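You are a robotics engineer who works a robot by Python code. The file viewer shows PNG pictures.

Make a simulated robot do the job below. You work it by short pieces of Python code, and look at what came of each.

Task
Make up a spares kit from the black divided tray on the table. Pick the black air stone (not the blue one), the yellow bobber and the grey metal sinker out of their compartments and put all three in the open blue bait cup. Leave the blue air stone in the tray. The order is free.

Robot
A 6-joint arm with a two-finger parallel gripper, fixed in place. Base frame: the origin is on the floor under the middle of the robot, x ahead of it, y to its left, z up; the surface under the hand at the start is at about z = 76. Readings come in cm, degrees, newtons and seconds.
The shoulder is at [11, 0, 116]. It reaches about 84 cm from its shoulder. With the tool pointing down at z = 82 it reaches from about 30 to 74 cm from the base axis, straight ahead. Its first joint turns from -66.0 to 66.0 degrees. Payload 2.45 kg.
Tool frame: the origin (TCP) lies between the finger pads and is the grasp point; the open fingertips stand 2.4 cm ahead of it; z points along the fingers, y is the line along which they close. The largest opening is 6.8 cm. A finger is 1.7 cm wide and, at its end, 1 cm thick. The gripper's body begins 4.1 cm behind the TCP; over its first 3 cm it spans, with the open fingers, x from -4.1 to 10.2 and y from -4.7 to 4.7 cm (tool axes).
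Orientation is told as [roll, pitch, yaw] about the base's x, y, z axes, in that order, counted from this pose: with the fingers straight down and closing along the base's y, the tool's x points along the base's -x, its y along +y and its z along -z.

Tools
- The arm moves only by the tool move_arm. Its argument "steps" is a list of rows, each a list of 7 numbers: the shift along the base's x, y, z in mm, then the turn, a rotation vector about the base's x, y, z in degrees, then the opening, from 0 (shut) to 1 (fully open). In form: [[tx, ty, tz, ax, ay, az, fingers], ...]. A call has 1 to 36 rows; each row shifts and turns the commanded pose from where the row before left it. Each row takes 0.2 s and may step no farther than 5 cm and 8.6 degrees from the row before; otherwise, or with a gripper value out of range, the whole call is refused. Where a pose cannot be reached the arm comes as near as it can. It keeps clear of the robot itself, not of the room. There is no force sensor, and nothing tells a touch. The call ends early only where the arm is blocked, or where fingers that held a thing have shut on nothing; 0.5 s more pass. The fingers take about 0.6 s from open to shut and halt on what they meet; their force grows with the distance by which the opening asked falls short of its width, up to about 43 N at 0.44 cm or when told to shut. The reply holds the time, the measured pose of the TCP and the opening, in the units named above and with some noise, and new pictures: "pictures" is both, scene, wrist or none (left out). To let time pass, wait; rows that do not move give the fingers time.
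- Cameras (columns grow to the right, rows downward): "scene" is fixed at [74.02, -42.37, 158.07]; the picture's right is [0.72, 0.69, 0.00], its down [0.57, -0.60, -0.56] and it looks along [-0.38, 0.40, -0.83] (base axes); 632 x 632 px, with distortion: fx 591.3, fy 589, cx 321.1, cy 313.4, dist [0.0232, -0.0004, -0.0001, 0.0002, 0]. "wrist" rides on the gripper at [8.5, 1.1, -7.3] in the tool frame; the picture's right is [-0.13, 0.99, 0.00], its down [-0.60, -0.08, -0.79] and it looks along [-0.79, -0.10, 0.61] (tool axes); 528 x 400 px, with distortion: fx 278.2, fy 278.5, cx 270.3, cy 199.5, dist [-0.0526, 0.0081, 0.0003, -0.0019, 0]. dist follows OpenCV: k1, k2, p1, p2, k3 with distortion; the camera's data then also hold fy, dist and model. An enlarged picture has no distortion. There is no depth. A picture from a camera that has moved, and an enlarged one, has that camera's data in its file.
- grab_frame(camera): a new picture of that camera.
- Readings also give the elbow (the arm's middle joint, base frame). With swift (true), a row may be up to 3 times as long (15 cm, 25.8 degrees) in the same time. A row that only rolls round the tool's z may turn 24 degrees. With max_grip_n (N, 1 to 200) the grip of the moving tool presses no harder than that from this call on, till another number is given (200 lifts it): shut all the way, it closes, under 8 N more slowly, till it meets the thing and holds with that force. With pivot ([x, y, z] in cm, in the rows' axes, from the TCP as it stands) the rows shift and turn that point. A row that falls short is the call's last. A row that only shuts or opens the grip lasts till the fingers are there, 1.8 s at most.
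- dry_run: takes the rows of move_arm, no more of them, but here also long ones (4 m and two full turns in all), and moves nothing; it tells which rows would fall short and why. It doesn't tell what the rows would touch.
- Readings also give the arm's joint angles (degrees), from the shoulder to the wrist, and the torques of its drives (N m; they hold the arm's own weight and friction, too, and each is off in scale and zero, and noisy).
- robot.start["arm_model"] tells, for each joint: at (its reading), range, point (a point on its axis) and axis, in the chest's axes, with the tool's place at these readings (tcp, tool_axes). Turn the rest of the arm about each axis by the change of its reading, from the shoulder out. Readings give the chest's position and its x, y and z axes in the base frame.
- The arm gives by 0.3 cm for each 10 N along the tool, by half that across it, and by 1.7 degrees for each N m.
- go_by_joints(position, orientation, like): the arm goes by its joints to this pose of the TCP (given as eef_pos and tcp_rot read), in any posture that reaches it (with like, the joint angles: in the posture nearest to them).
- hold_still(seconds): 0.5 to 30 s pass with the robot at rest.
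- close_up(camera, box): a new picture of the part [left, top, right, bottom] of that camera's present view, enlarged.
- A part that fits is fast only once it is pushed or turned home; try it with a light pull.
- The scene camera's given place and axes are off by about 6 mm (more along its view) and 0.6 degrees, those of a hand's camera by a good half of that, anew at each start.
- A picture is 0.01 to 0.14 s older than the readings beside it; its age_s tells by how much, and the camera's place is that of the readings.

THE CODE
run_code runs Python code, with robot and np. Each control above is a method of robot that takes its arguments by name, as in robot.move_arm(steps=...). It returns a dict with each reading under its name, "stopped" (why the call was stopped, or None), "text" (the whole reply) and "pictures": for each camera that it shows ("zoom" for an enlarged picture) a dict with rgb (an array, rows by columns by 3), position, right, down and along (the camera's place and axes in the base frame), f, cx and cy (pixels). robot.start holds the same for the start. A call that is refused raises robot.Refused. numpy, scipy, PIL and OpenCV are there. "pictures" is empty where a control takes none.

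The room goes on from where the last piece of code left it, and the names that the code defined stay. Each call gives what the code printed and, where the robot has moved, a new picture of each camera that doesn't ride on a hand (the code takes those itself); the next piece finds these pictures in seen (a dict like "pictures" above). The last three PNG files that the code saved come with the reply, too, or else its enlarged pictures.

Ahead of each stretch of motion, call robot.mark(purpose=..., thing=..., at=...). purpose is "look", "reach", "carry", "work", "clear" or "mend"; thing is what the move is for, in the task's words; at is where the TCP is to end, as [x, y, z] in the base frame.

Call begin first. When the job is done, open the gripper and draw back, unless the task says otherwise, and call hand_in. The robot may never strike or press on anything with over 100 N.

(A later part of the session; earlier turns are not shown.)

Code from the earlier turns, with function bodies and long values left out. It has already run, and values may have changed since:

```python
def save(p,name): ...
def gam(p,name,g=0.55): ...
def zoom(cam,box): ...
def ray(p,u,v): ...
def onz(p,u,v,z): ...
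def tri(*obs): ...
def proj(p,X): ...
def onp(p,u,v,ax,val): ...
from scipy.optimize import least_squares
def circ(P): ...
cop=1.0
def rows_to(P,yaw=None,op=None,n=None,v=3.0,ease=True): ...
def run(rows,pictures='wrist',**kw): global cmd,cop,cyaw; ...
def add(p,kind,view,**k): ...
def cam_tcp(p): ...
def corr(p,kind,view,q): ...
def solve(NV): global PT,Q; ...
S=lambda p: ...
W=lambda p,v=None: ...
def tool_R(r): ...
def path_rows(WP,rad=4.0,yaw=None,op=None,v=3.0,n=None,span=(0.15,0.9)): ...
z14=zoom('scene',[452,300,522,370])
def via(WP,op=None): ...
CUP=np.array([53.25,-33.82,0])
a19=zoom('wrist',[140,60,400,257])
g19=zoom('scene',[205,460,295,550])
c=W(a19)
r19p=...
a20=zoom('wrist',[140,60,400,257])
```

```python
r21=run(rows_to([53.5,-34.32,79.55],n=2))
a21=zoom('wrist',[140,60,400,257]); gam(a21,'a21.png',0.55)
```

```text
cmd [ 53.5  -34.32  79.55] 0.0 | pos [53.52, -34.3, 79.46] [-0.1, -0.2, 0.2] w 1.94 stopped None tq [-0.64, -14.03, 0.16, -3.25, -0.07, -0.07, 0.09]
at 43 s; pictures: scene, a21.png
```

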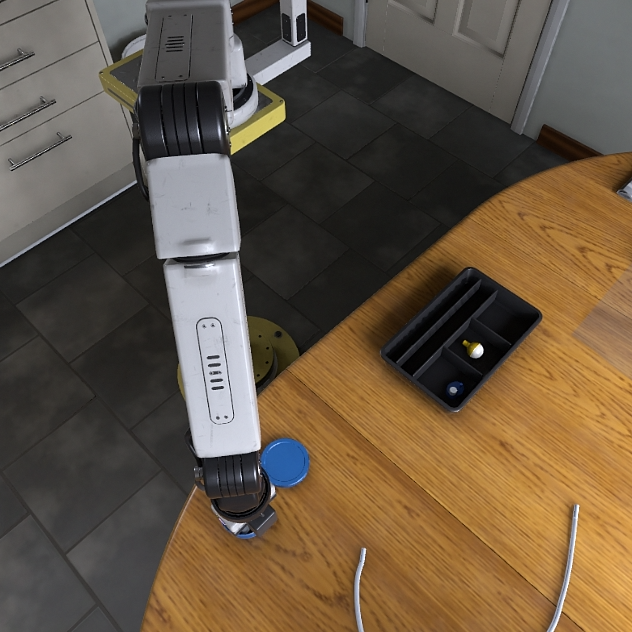

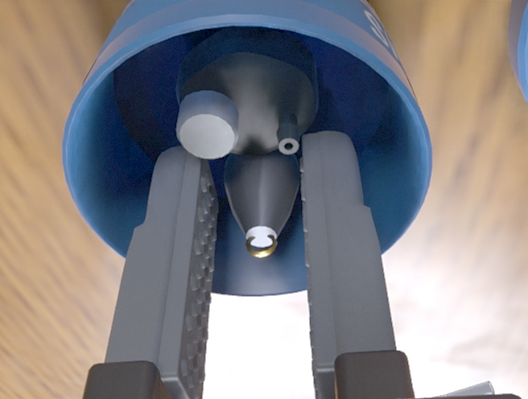

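```python
robot.mark(purpose='reach',thing='yellow bobber',at=[59.5,7.3,79.65])
rows=path_rows([[53.45,-34.32,86.3],[59.5,7.3,86],[59.5,7.3,83.3]],rad=[(3.2,6),(6,2.7)],op=3.5/6.8,n=19)
r22=run(rows)
a22=zoom('wrist',[160,40,360,191]); gam(a22,'a22.png',0.55)
z22=zoom('scene',[208,476,280,548]); gam(z22,'z22.png',0.55)
print(cam_tcp(a22))
```

```text
cmd [59.5  7.3 83.3] 0.0 | pos [59.5, 7.41, 83.17] [0.0, -0.4, -0.1] w 3.49 stopped None tq [0.09, -12.72, 0.08, -3.49, 0.02, 0.07, 0.0]
[59.41  7.38 83.32]
at 47 s; pictures: scene, a22.png, z22.png
```

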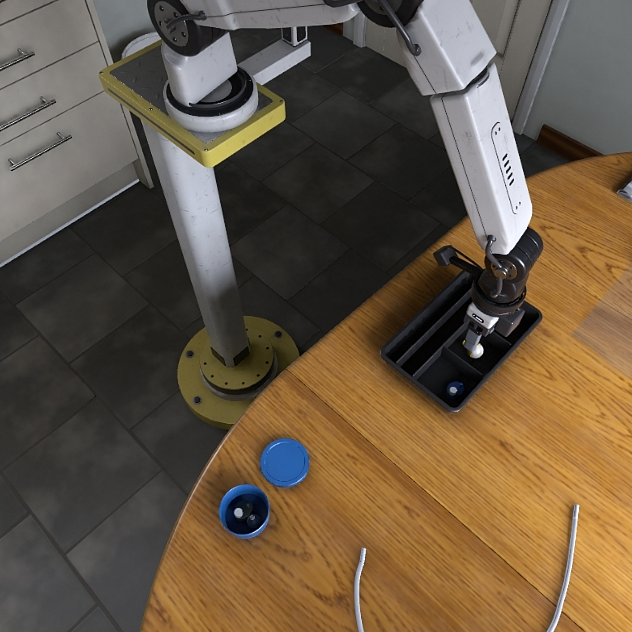

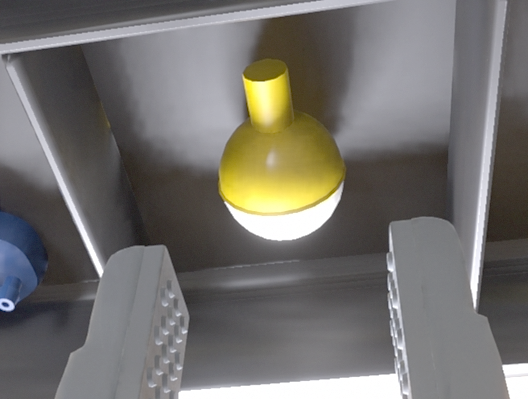

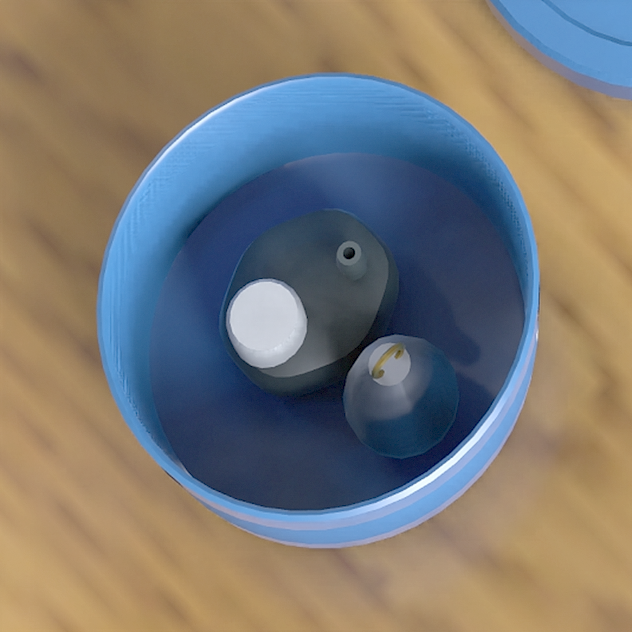

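```python
c=W(a22)
print('bob',onz(c,282,174,77.68))
for n,(u,v) in {'Rin':(390,223),'Lin':(166,246)}.items(): print(n,onz(c,u,v,80.9))
s=S(z22)
r22p=[(330,77),(235,102),(162,158),(113,243),(101,320),(118,397),(188,477),(300,512),(382,499),(452,460),(507,393),(534,300),(517,205),(455,117)]
cc=circ([onz(s,*q,79.1) for q in r22p]);print(cc);cc=cc[0]
out=np.array([onz(s,*q,77.55)[:2]-cc[:2] for q in [(225,310),(243,256),(260,235),(323,209),(353,217),(386,252),(388,282),(368,332),(338,362),(288,379),(258,372)]])
cy=onz(s,265,317,78.35)[:2]-cc[:2];nz=onz(s,349,253,78.5)[:2]-cc[:2];sk=onz(s,389,364,79.0)[:2]-cc[:2];sb=onz(s,401,400,77.2)[:2]-cc[:2]
print(out.mean(0),cy,nz,sk,sb)
an=np.linspace(0,2*np.pi,40);ring=lambda c_,r,z:np.c_[c_[0]+r*np.cos(an),c_[1]+r*np.sin(an),np.full(40,z)]
PC=[ring(cy,.55,78.35),ring(nz,.2,78.5)]+[ring(sk,np.interp(z,[77.3,78.2,79],[.87,.63,.33]),z) for z in np.arange(77.3,79.01,.1)]
PC+=[np.c_[np.linspace(out[i-1],out[i],8),np.full(8,77.55)] for i in range(len(out))];PC=np.vstack(PC)
for a in range(-180,180,10):
    p=1.83*np.array([np.cos(np.radians(a)),np.sin(np.radians(a))]);d=np.linalg.norm(PC[:,:2]-p,axis=1);m=d<1.25
    print(a,p,round(max([77.75,*(PC[m,2]+np.sqrt(1.25**2-d[m]**2))]),2),end=' | ')
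```

```text
bob [59.77  7.25 77.68]
Rin [58.72  9.17 80.9 ]
Lin [58.72  5.5  80.9 ]
(array([ 52.37, -34.13,   3.2 ]), np.float64(0.04107979715749632))
[-0.5  0.1] [-0.5  -0.73] [-0.25  0.76] [1.51 0.02] [ 1.57 -0.02]
-180 [-1.83 -0.  ] 79.14 | -170 [-1.8  -0.32] 79.3 | -160 [-1.72 -0.63] 79.4 | -150 [-1.58 -0.91] 79.47 | -140 [-1.4  -1.18] 79.51 | -130 [-1.18 -1.4 ] 79.53 | -120 [-0.91 -1.58] 79.53 | -110 [-0.63 -1.72] 79.52 | -100 [-0.32 -1.8 ] 79.48 | -90 [ 0.   -1.83] 79.41 | -80 [ 0.32 -1.8 ] 79.31 | -70 [ 0.63 -1.72] 79.16 | -60 [ 0.92 -1.58] 78.93 | -50 [ 1.18 -1.4 ] 79.53 | -40 [ 1.4  -1.18] 79.9 | -30 [ 1.58 -0.91] 80.09 | -20 [ 1.72 -0.63] 80.2 | -10 [ 1.8  -0.32] 80.24 | 0 [1.83 0.  ] 80.25 | 10 [1.8  0.32] 80.25 | 20 [1.72 0.63] 80.21 | 30 [1.58 0.91] 80.11 | 40 [1.4  1.18] 79.93 | 50 [1.18 1.4 ] 79.61 | 60 [0.92 1.58] 78.98 | 70 [0.63 1.72] 79.09 | 80 [0.32 1.8 ] 79.27 | 90 [0.   1.83] 79.37 | 100 [-0.32  1.8 ] 79.42 | 110 [-0.63  1.72] 79.44 | 120 [-0.91  1.58] 79.41 | 130 [-1.18  1.4 ] 79.34 | 140 [-1.4   1.18] 79.22 | 150 [-1.58  0.91] 79.02 | 160 [-1.72  0.63] 78.78 | 170 [-1.8   0.32] 78.9 |
at 47 s; pictures: none, as the robot has not moved
```

```python
print('stem end',tri((W(a22),265,70),(S(z14),108,381)))
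robot.mark(purpose='reach',thing='yellow bobber',at=[59.52,7.22,79.62])
r23=run(rows_to([59.52,7.22,79.62],n=4)+[[0,0,0,0,0,0,cop],[0,0,0,0,0,0,0]],max_grip_n=10)
a23=zoom('wrist',[180,70,360,206]); gam(a23,'a23.png',0.6)
```

```text
stem end (array([57.63,  7.25, 77.74]), array([0.02, 0.02]))
cmd [59.52  7.22 79.62] 0.0 | pos [59.45, 7.37, 79.53] [0.0, -0.4, -0.1] w 2.33 stopped None tq [-0.2, -12.38, 0.22, -3.06, 0.0, -0.04, 0.04]
at 50 s; pictures: scene, a23.png
```

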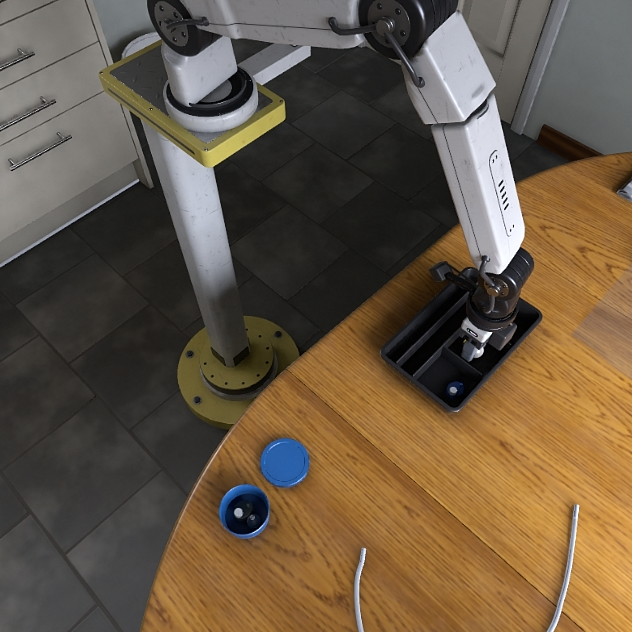

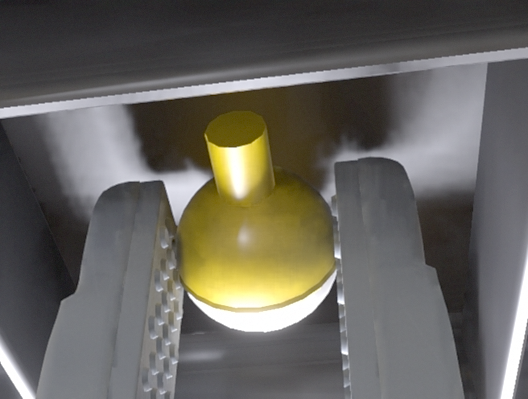

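```python
robot.mark(purpose='carry',thing='yellow bobber',at=[53.0,-36.0,81.7])
rows=path_rows([[59.52,7.22,86.5],[53.02,-36.0,86],[53.02,-36.0,83.8]],rad=[(3.3,6),(6,2.2)],yaw=8,n=18)
r24=run(rows)
a24=zoom('wrist',[170,25,420,214]); gam(a24,'a24.png',0.6)
g24=zoom('scene',[195,460,285,550]); gam(g24,'g24.png',0.6)
```

```text
cmd [ 53.02 -36.    83.8 ] 8.0 | pos [53.01, -36.04, 83.73] [0.1, -0.4, 7.7] w 2.32 stopped None tq [-0.4, -13.92, 0.29, -3.97, -0.05, -0.12, 0.02]
at 53 s; pictures: scene, a24.png, g24.png
```

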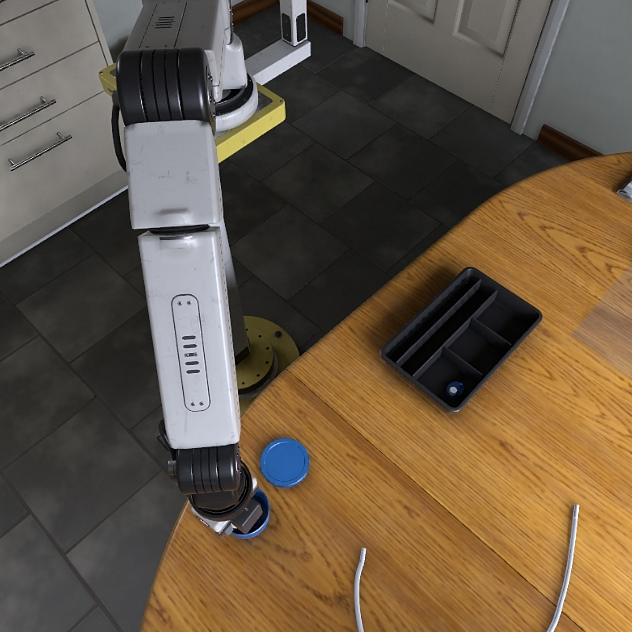

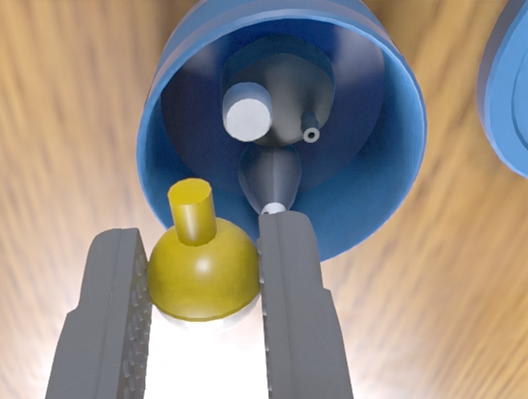

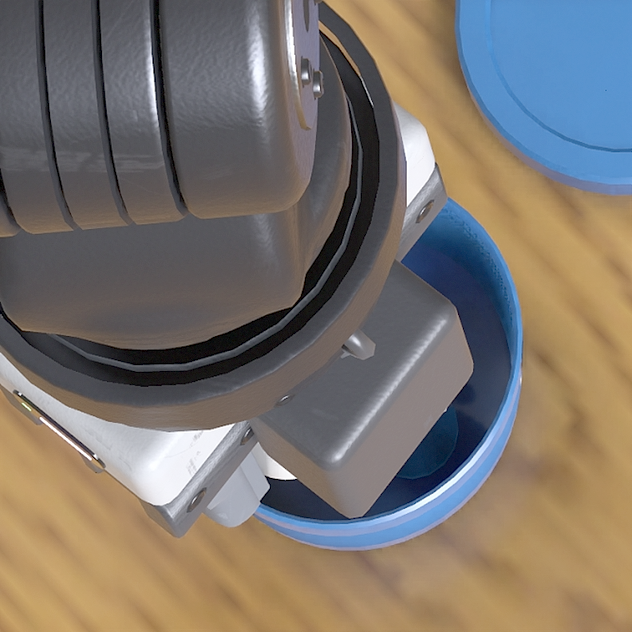

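```python
c=W(a24)
r24p=[(290,16),(235,27),(190,53),(158,93),(141,140),(145,185),(163,220),(345,25),(390,52),(416,92),(422,140),(408,190),(375,230),(325,258)]
for z in (79.0,79.1,79.2,79.3): print(z,circ([onz(c,*q,z) for q in r24p]))
print('bob',onz(c,204,273,81.86),'stem',onz(c,190,191,81.9),'cyl',onz(c,248,120,78.15),'noz',onz(c,311,135,78.3),'sk',onz(c,273,213,78.9))
for n,(u,v) in {'Rin':(259,215),'Lin':(138,228)}.items(): print(n,onz(c,u,v,81.4))
```

```text
79.0 (array([ 52.51, -34.34,   3.24]), np.float64(0.02938574674590866))
79.1 (array([ 52.44, -34.36,   3.21]), np.float64(0.02913729118053565))
79.2 (array([ 52.38, -34.37,   3.18]), np.float64(0.028888835604043095))
79.3 (array([ 52.31, -34.39,   3.16]), np.float64(0.028640380030534374))
bob [ 53.21 -36.09  81.86] stem [ 51.12 -36.35  81.9 ] cyl [ 51.83 -35.08  78.15] noz [ 52.1  -33.58  78.3 ] sk [ 53.9  -34.34  78.9 ]
Rin [ 52.03 -34.98  81.4 ]
Lin [ 52.39 -37.46  81.4 ]
at 53 s; pictures: none, as the robot has not moved
```

```python
robot.mark(purpose='carry',thing='yellow bobber',at=[53.04,-35.9,81.68])
r25=run(rows_to([53.04,-35.9,81.68],n=3))
a25=zoom('wrist',[170,45,420,234]); gam(a25,'a25.png',0.6)
robot.mark(purpose='clear',thing='yellow bobber',at=[53.04,-35.9,81.68])
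r26=run([[0,0,0,0,0,0,2.85/6.8]])
a26=zoom('wrist',[170,45,420,234]); gam(a26,'a26.png',0.6)
g26=zoom('scene',[195,460,285,550]); gam(g26,'g26.png',0.6)
```

```text
cmd [ 53.04 -35.9   81.68] 8.0 | pos [53.06, -35.78, 81.72] [0.0, -0.4, 7.7] w 2.32 stopped None tq [-0.75, -13.92, 0.32, -3.91, 0.0, -0.12, 0.07]
cmd [ 53.04 -35.9   81.68] 8.0 | pos [53.07, -35.78, 81.73] [0.0, -0.4, 7.7] w 2.81 stopped None tq [-0.22, -13.6, 0.14, -3.97, -0.05, -0.05, 0.06]
at 55 s; pictures: scene, a25.png, a26.png, g26.png
```

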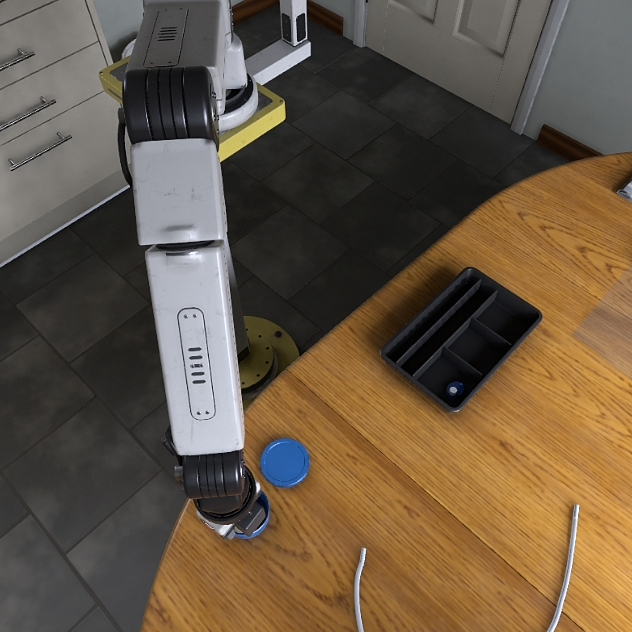

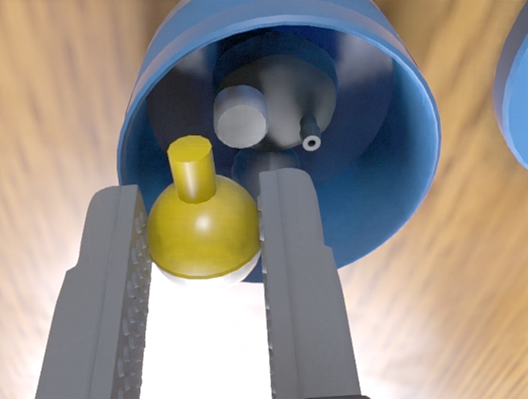

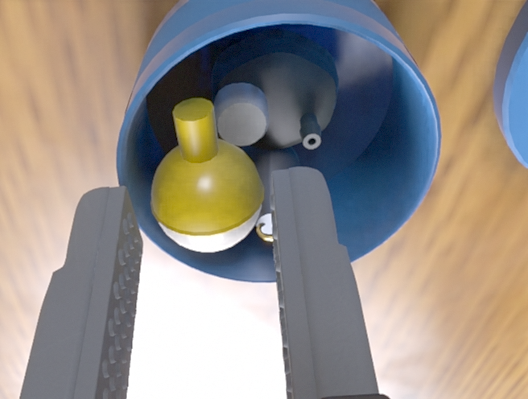

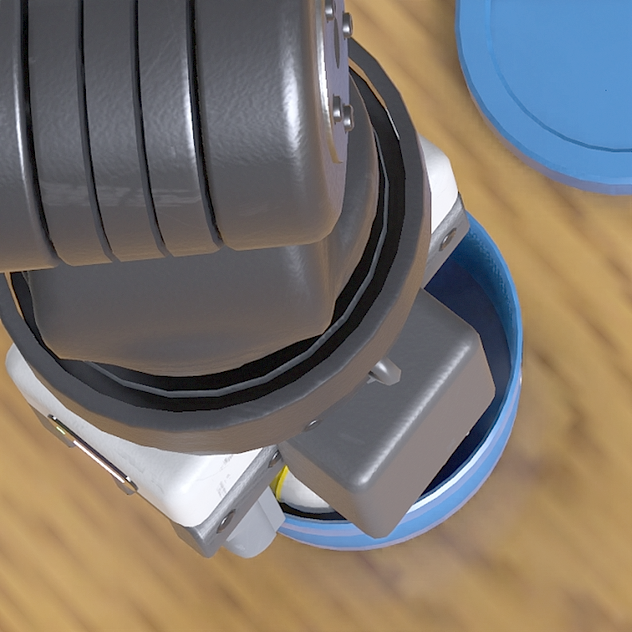

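```python
def sph(p,pts):
    D=np.array([ray(p,*q)[1] for q in pts]); a=np.linalg.lstsq(D,np.ones(len(D)),rcond=None)[0]
    ca=1/np.linalg.norm(a); return a*ca,np.sqrt(1-ca*ca)
b26=zoom('wrist',[215,75,325,175]); gam(b26,'b26.png',0.6)
h26=zoom('scene',[222,510,262,550]); gam(h26,'h26.png',0.6)
c=W(a26)
for z in (78.4,78.7,79.0,79.2): print(onz(c,207.5,195,z))
print('held',onz(W(a25),204,230,79.76))
d,sa=sph(c,[(151,195),(160,165),(178,147),(222,140),(250,158),(264,195),(250,233),(208,252),(170,238)]); print(c['position']+d*1.2/sa)
d,sa=sph(W(a25),[(147,230),(156,200),(174,182),(219,175),(247,193),(261,230),(247,268),(204,287),(166,272)]); print(W(a25)['position']+d*1.2/sa)
```

```text
[ 53.39 -35.8   78.4 ]
[ 53.14 -35.8   78.7 ]
[ 52.89 -35.8   79.  ]
[ 52.73 -35.8   79.2 ]
held [ 53.19 -35.88  79.76]
[ 52.8  -35.8   79.16]
[ 53.15 -35.87  79.84]
at 55 s; pictures: b26.png, h26.png
```

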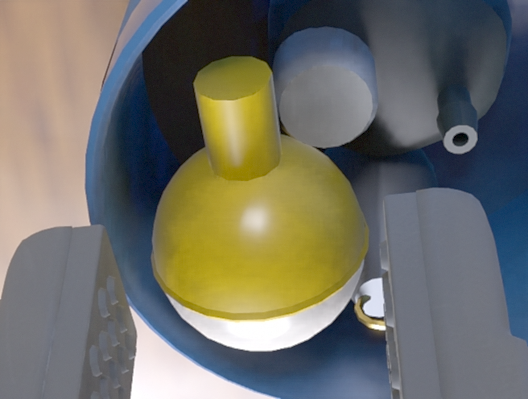

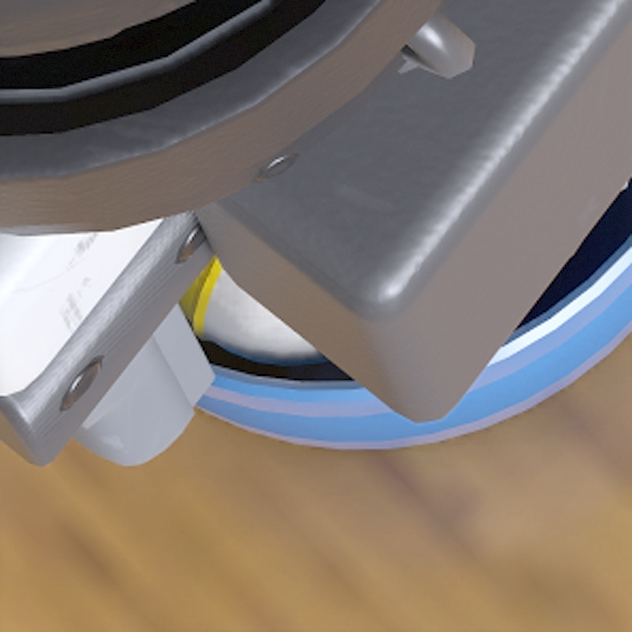

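```python
def fit_sph(views,x0,R=None):
    def f(x):
        r=[]
        for p,pts in views:
            for q in pts:
                o,d=ray(p,*q); r.append(np.linalg.norm(np.cross(x[:3]-o,d))-(R or x[3]))
        return r
    s=least_squares(f,[*x0]+([] if R else [1.2])); return s.x,np.abs(s.fun).max()
def S2(p):
    c=S(p); c['position']=c['position']+np.array([0.07,-0.2,0]); return c
wp=[(154,230),(168,182),(203,148),(290,136),(335,163),(362,205),(356,290),(320,333),(262,351),(205,335),(170,300)]
print(fit_sph([(W(b26),wp),(S2(h26),[(207,338),(240,357),(285,364),(320,359)])],[53,-35.8,79]))
print(fit_sph([(W(b26),wp)],[53,-35.8,79],1.2))
r26p=[(280,22),(225,35),(175,68),(140,112),(125,165),(135,220),(175,260),(255,281),(340,266),(395,235),(428,190),(436,135),(415,80),(350,33)]
for z in (79.1,79.2): print(circ([onz(W(a26),*q,z) for q in r26p]))
print('cyl',onz(W(b26),326,103,78.15),'noz',onz(W(b26),460,139,78.3),'stem',onz(W(b26),233,78,79.1))
# bobber size in the tray
print(fit_sph([(W(a22),[(220,165),(232,135),(310,116),(338,145),(330,215),(282,240),(240,226)]),(S(z14),[(136,455),(150,412),(210,382),(284,455),(262,505),(212,526)])],[59.8,7.3,77.7]))
```

```text
(array([ 53.21, -35.8 ,  78.65,   1.26]), np.float64(0.03585289867426411))
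(array([ 52.8 , -35.8 ,  79.13]), np.float64(0.014947197197781481))
(array([ 52.43, -34.34,   3.23]), np.float64(0.06602679373207954))
(array([ 52.35, -34.36,   3.19]), np.float64(0.06534660942304438))
cyl [ 51.66 -35.09  78.15] noz [ 52.   -33.58  78.3 ] stem [ 50.77 -36.08  79.1 ]
(array([59.79,  7.25, 77.77,  1.24]), np.float64(0.03354674247605183))
at 55 s; pictures: none, as the robot has not moved
```

```python
robot.mark(purpose='work',thing='yellow bobber',at=[53.05,-35.85,81.8])
o=cop
r27=run([[0,0,6,0,0,0,o],[0,0,7,0,0,0,o],[0,0,1.5,0,0,0,o],[0,0,0,0,0,0,0],[0.1,0.4,-4,0,0,0,0],[0,0,-3.3,0,0,0,0],[0,0,-3,0,0,0,0]])
a27=zoom('wrist',[170,45,420,234]); gam(a27,'a27.png',0.6)
g27=zoom('scene',[195,460,285,550]); gam(g27,'g27.png',0.6)
```

```text
cmd [ 53.05 -35.86  82.1 ] 8.0 | pos [53.13, -35.83, 82.1] [0.0, -0.4, 7.7] w 0.01 stopped None tq [-0.04, -13.05, 0.12, -3.98, -0.03, -0.15, 0.0]
at 58 s; pictures: scene, a27.png, g27.png
```

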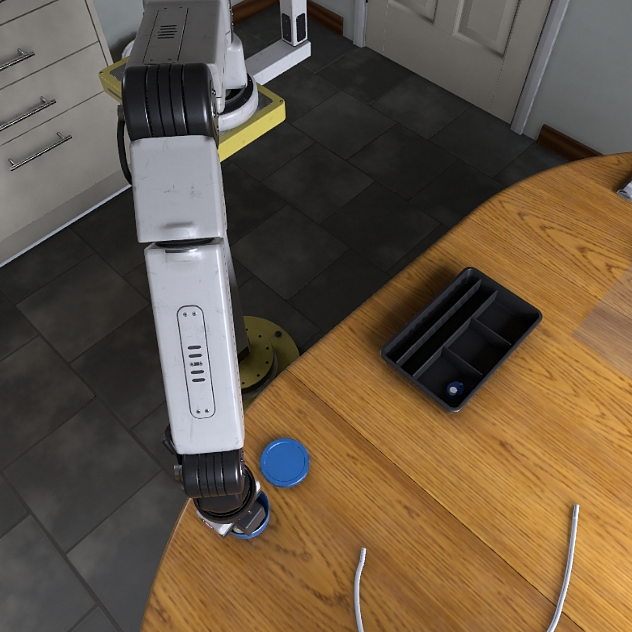

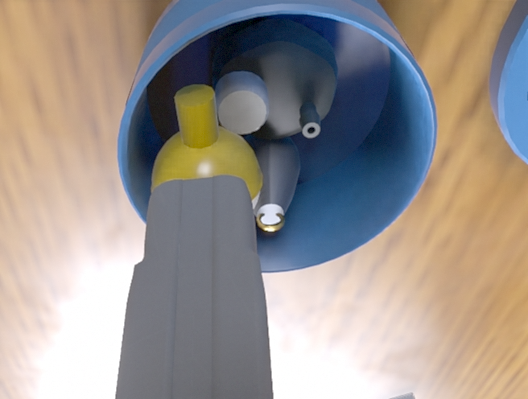

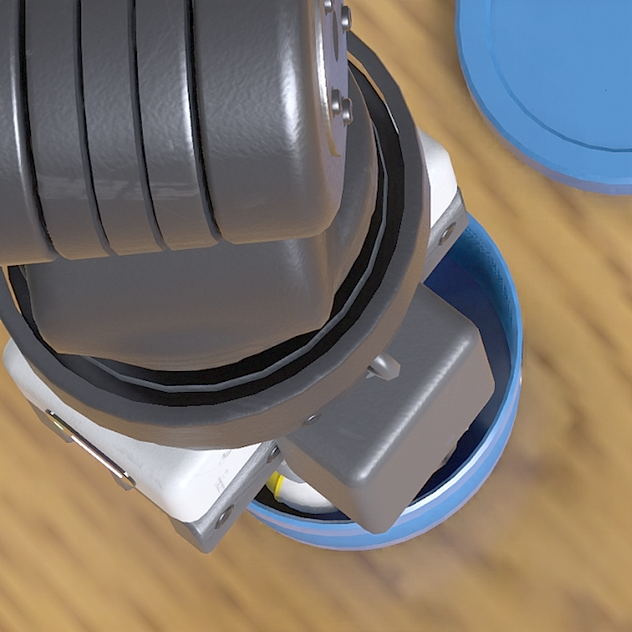

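```python
r28=run([[0,0,-2.2,0,0,0,0],[0,0,-2,0,0,0,0]])
a28=zoom('wrist',[170,45,420,234]); gam(a28,'a28.png',0.6)
g28=zoom('scene',[195,460,285,550]); gam(g28,'g28.png',0.6)
```

```text
cmd [ 53.05 -35.86  81.68] 8.0 | pos [53.01, -35.82, 81.63] [0.0, -0.4, 7.7] w 0.01 stopped None tq [-0.24, -13.34, 0.28, -4.2, -0.02, -0.1, 0.01]
at 59 s; pictures: scene, a28.png, g28.png
```

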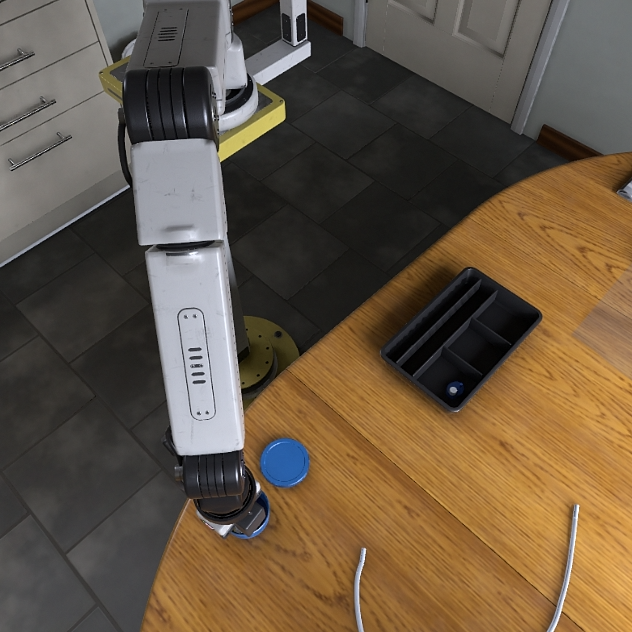

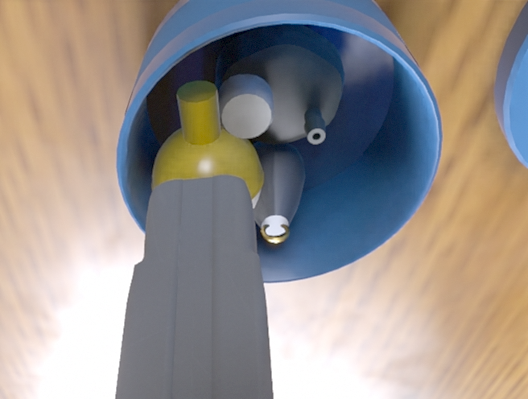

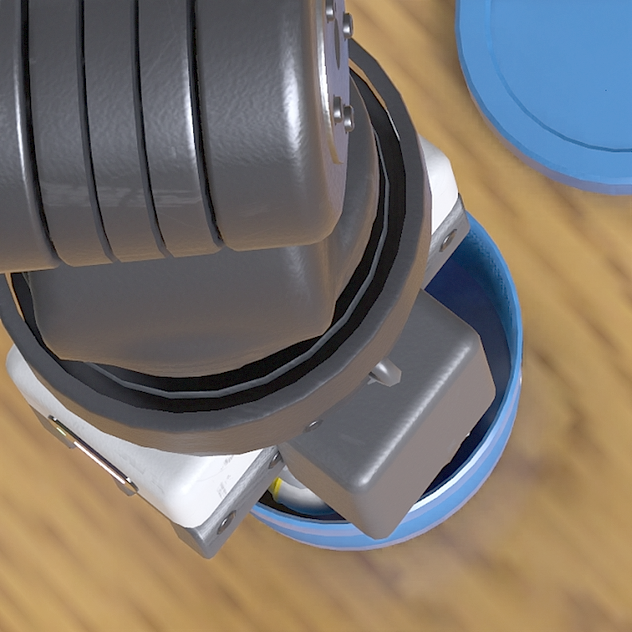

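```python
robot.mark(purpose='work',thing='yellow bobber',at=[53.05,-35.86,81.45])
r29=run([[0,0,-2.3,0,0,0,0]])
robot.mark(purpose='clear',thing='open blue bait cup',at=[48,-29,95])
r30=run(path_rows([[53.05,-35.86,88],[48,-29,95]],rad=[(3,5)],op=1.0,n=8,span=(0.3,1.0)))
a30=zoom('wrist',[100,10,280,146]); gam(a30,'a30.png',0.65)
z30=zoom('scene',[208,476,280,548]); gam(z30,'z30.png',0.6)
t30=zoom('scene',[370,250,550,430]); gam(t30,'t30.png',0.7)
```

```text
cmd [ 53.05 -35.86  81.45] 8.0 | pos [53.14, -35.76, 81.48] [0.0, -0.4, 7.7] w 0.01 stopped None tq [-0.43, -13.03, 0.32, -4.03, -0.01, -0.11, 0.02]
cmd [ 48. -29.  95.] 8.0 | pos [47.96, -28.95, 94.91] [0.3, -0.1, 8.0] w 6.78 stopped None tq [-0.07, -10.5, 0.1, -3.96, 0.01, 0.02, -0.01]
at 62 s; pictures: scene, a30.png, z30.png, t30.png
```

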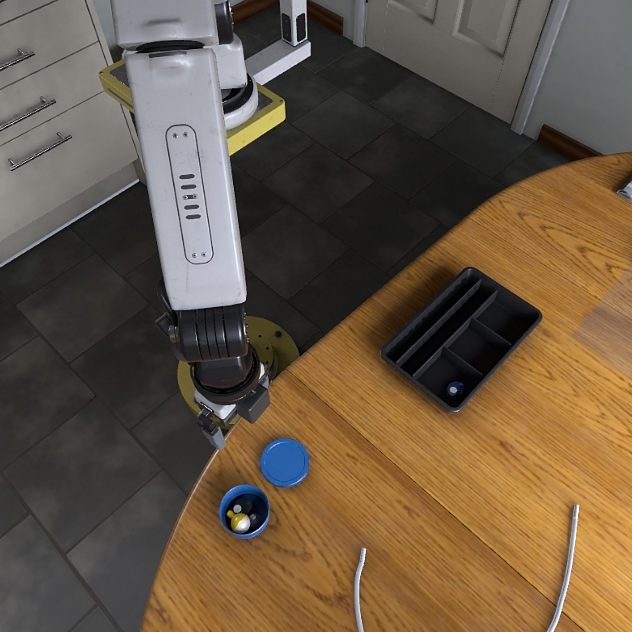

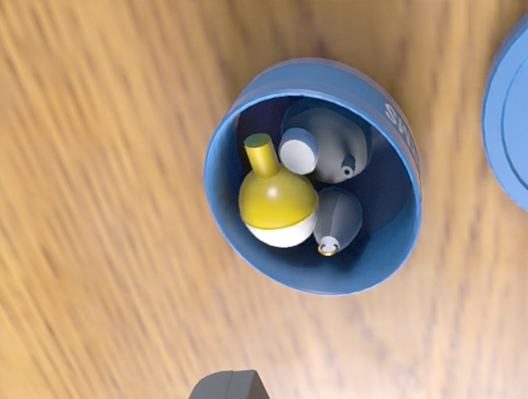

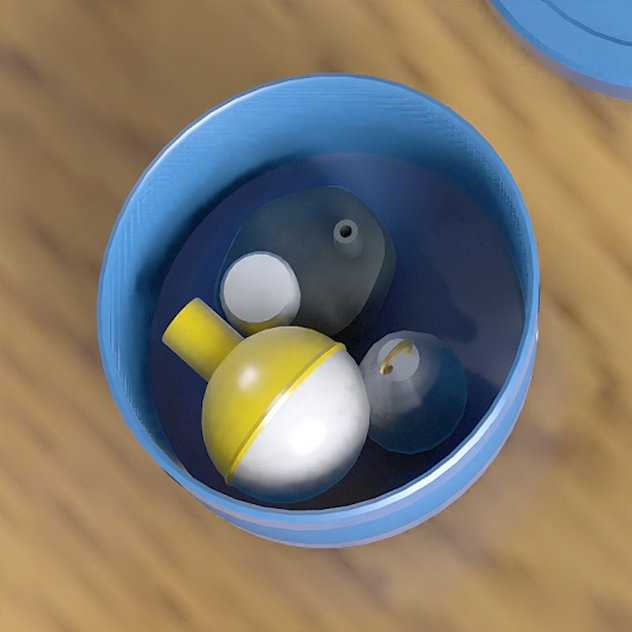

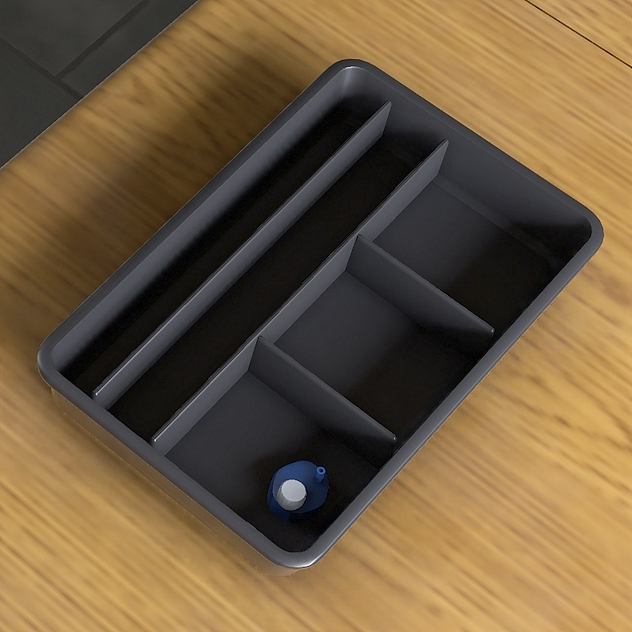

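Request:
hand_in()

```text
Handed in.
```

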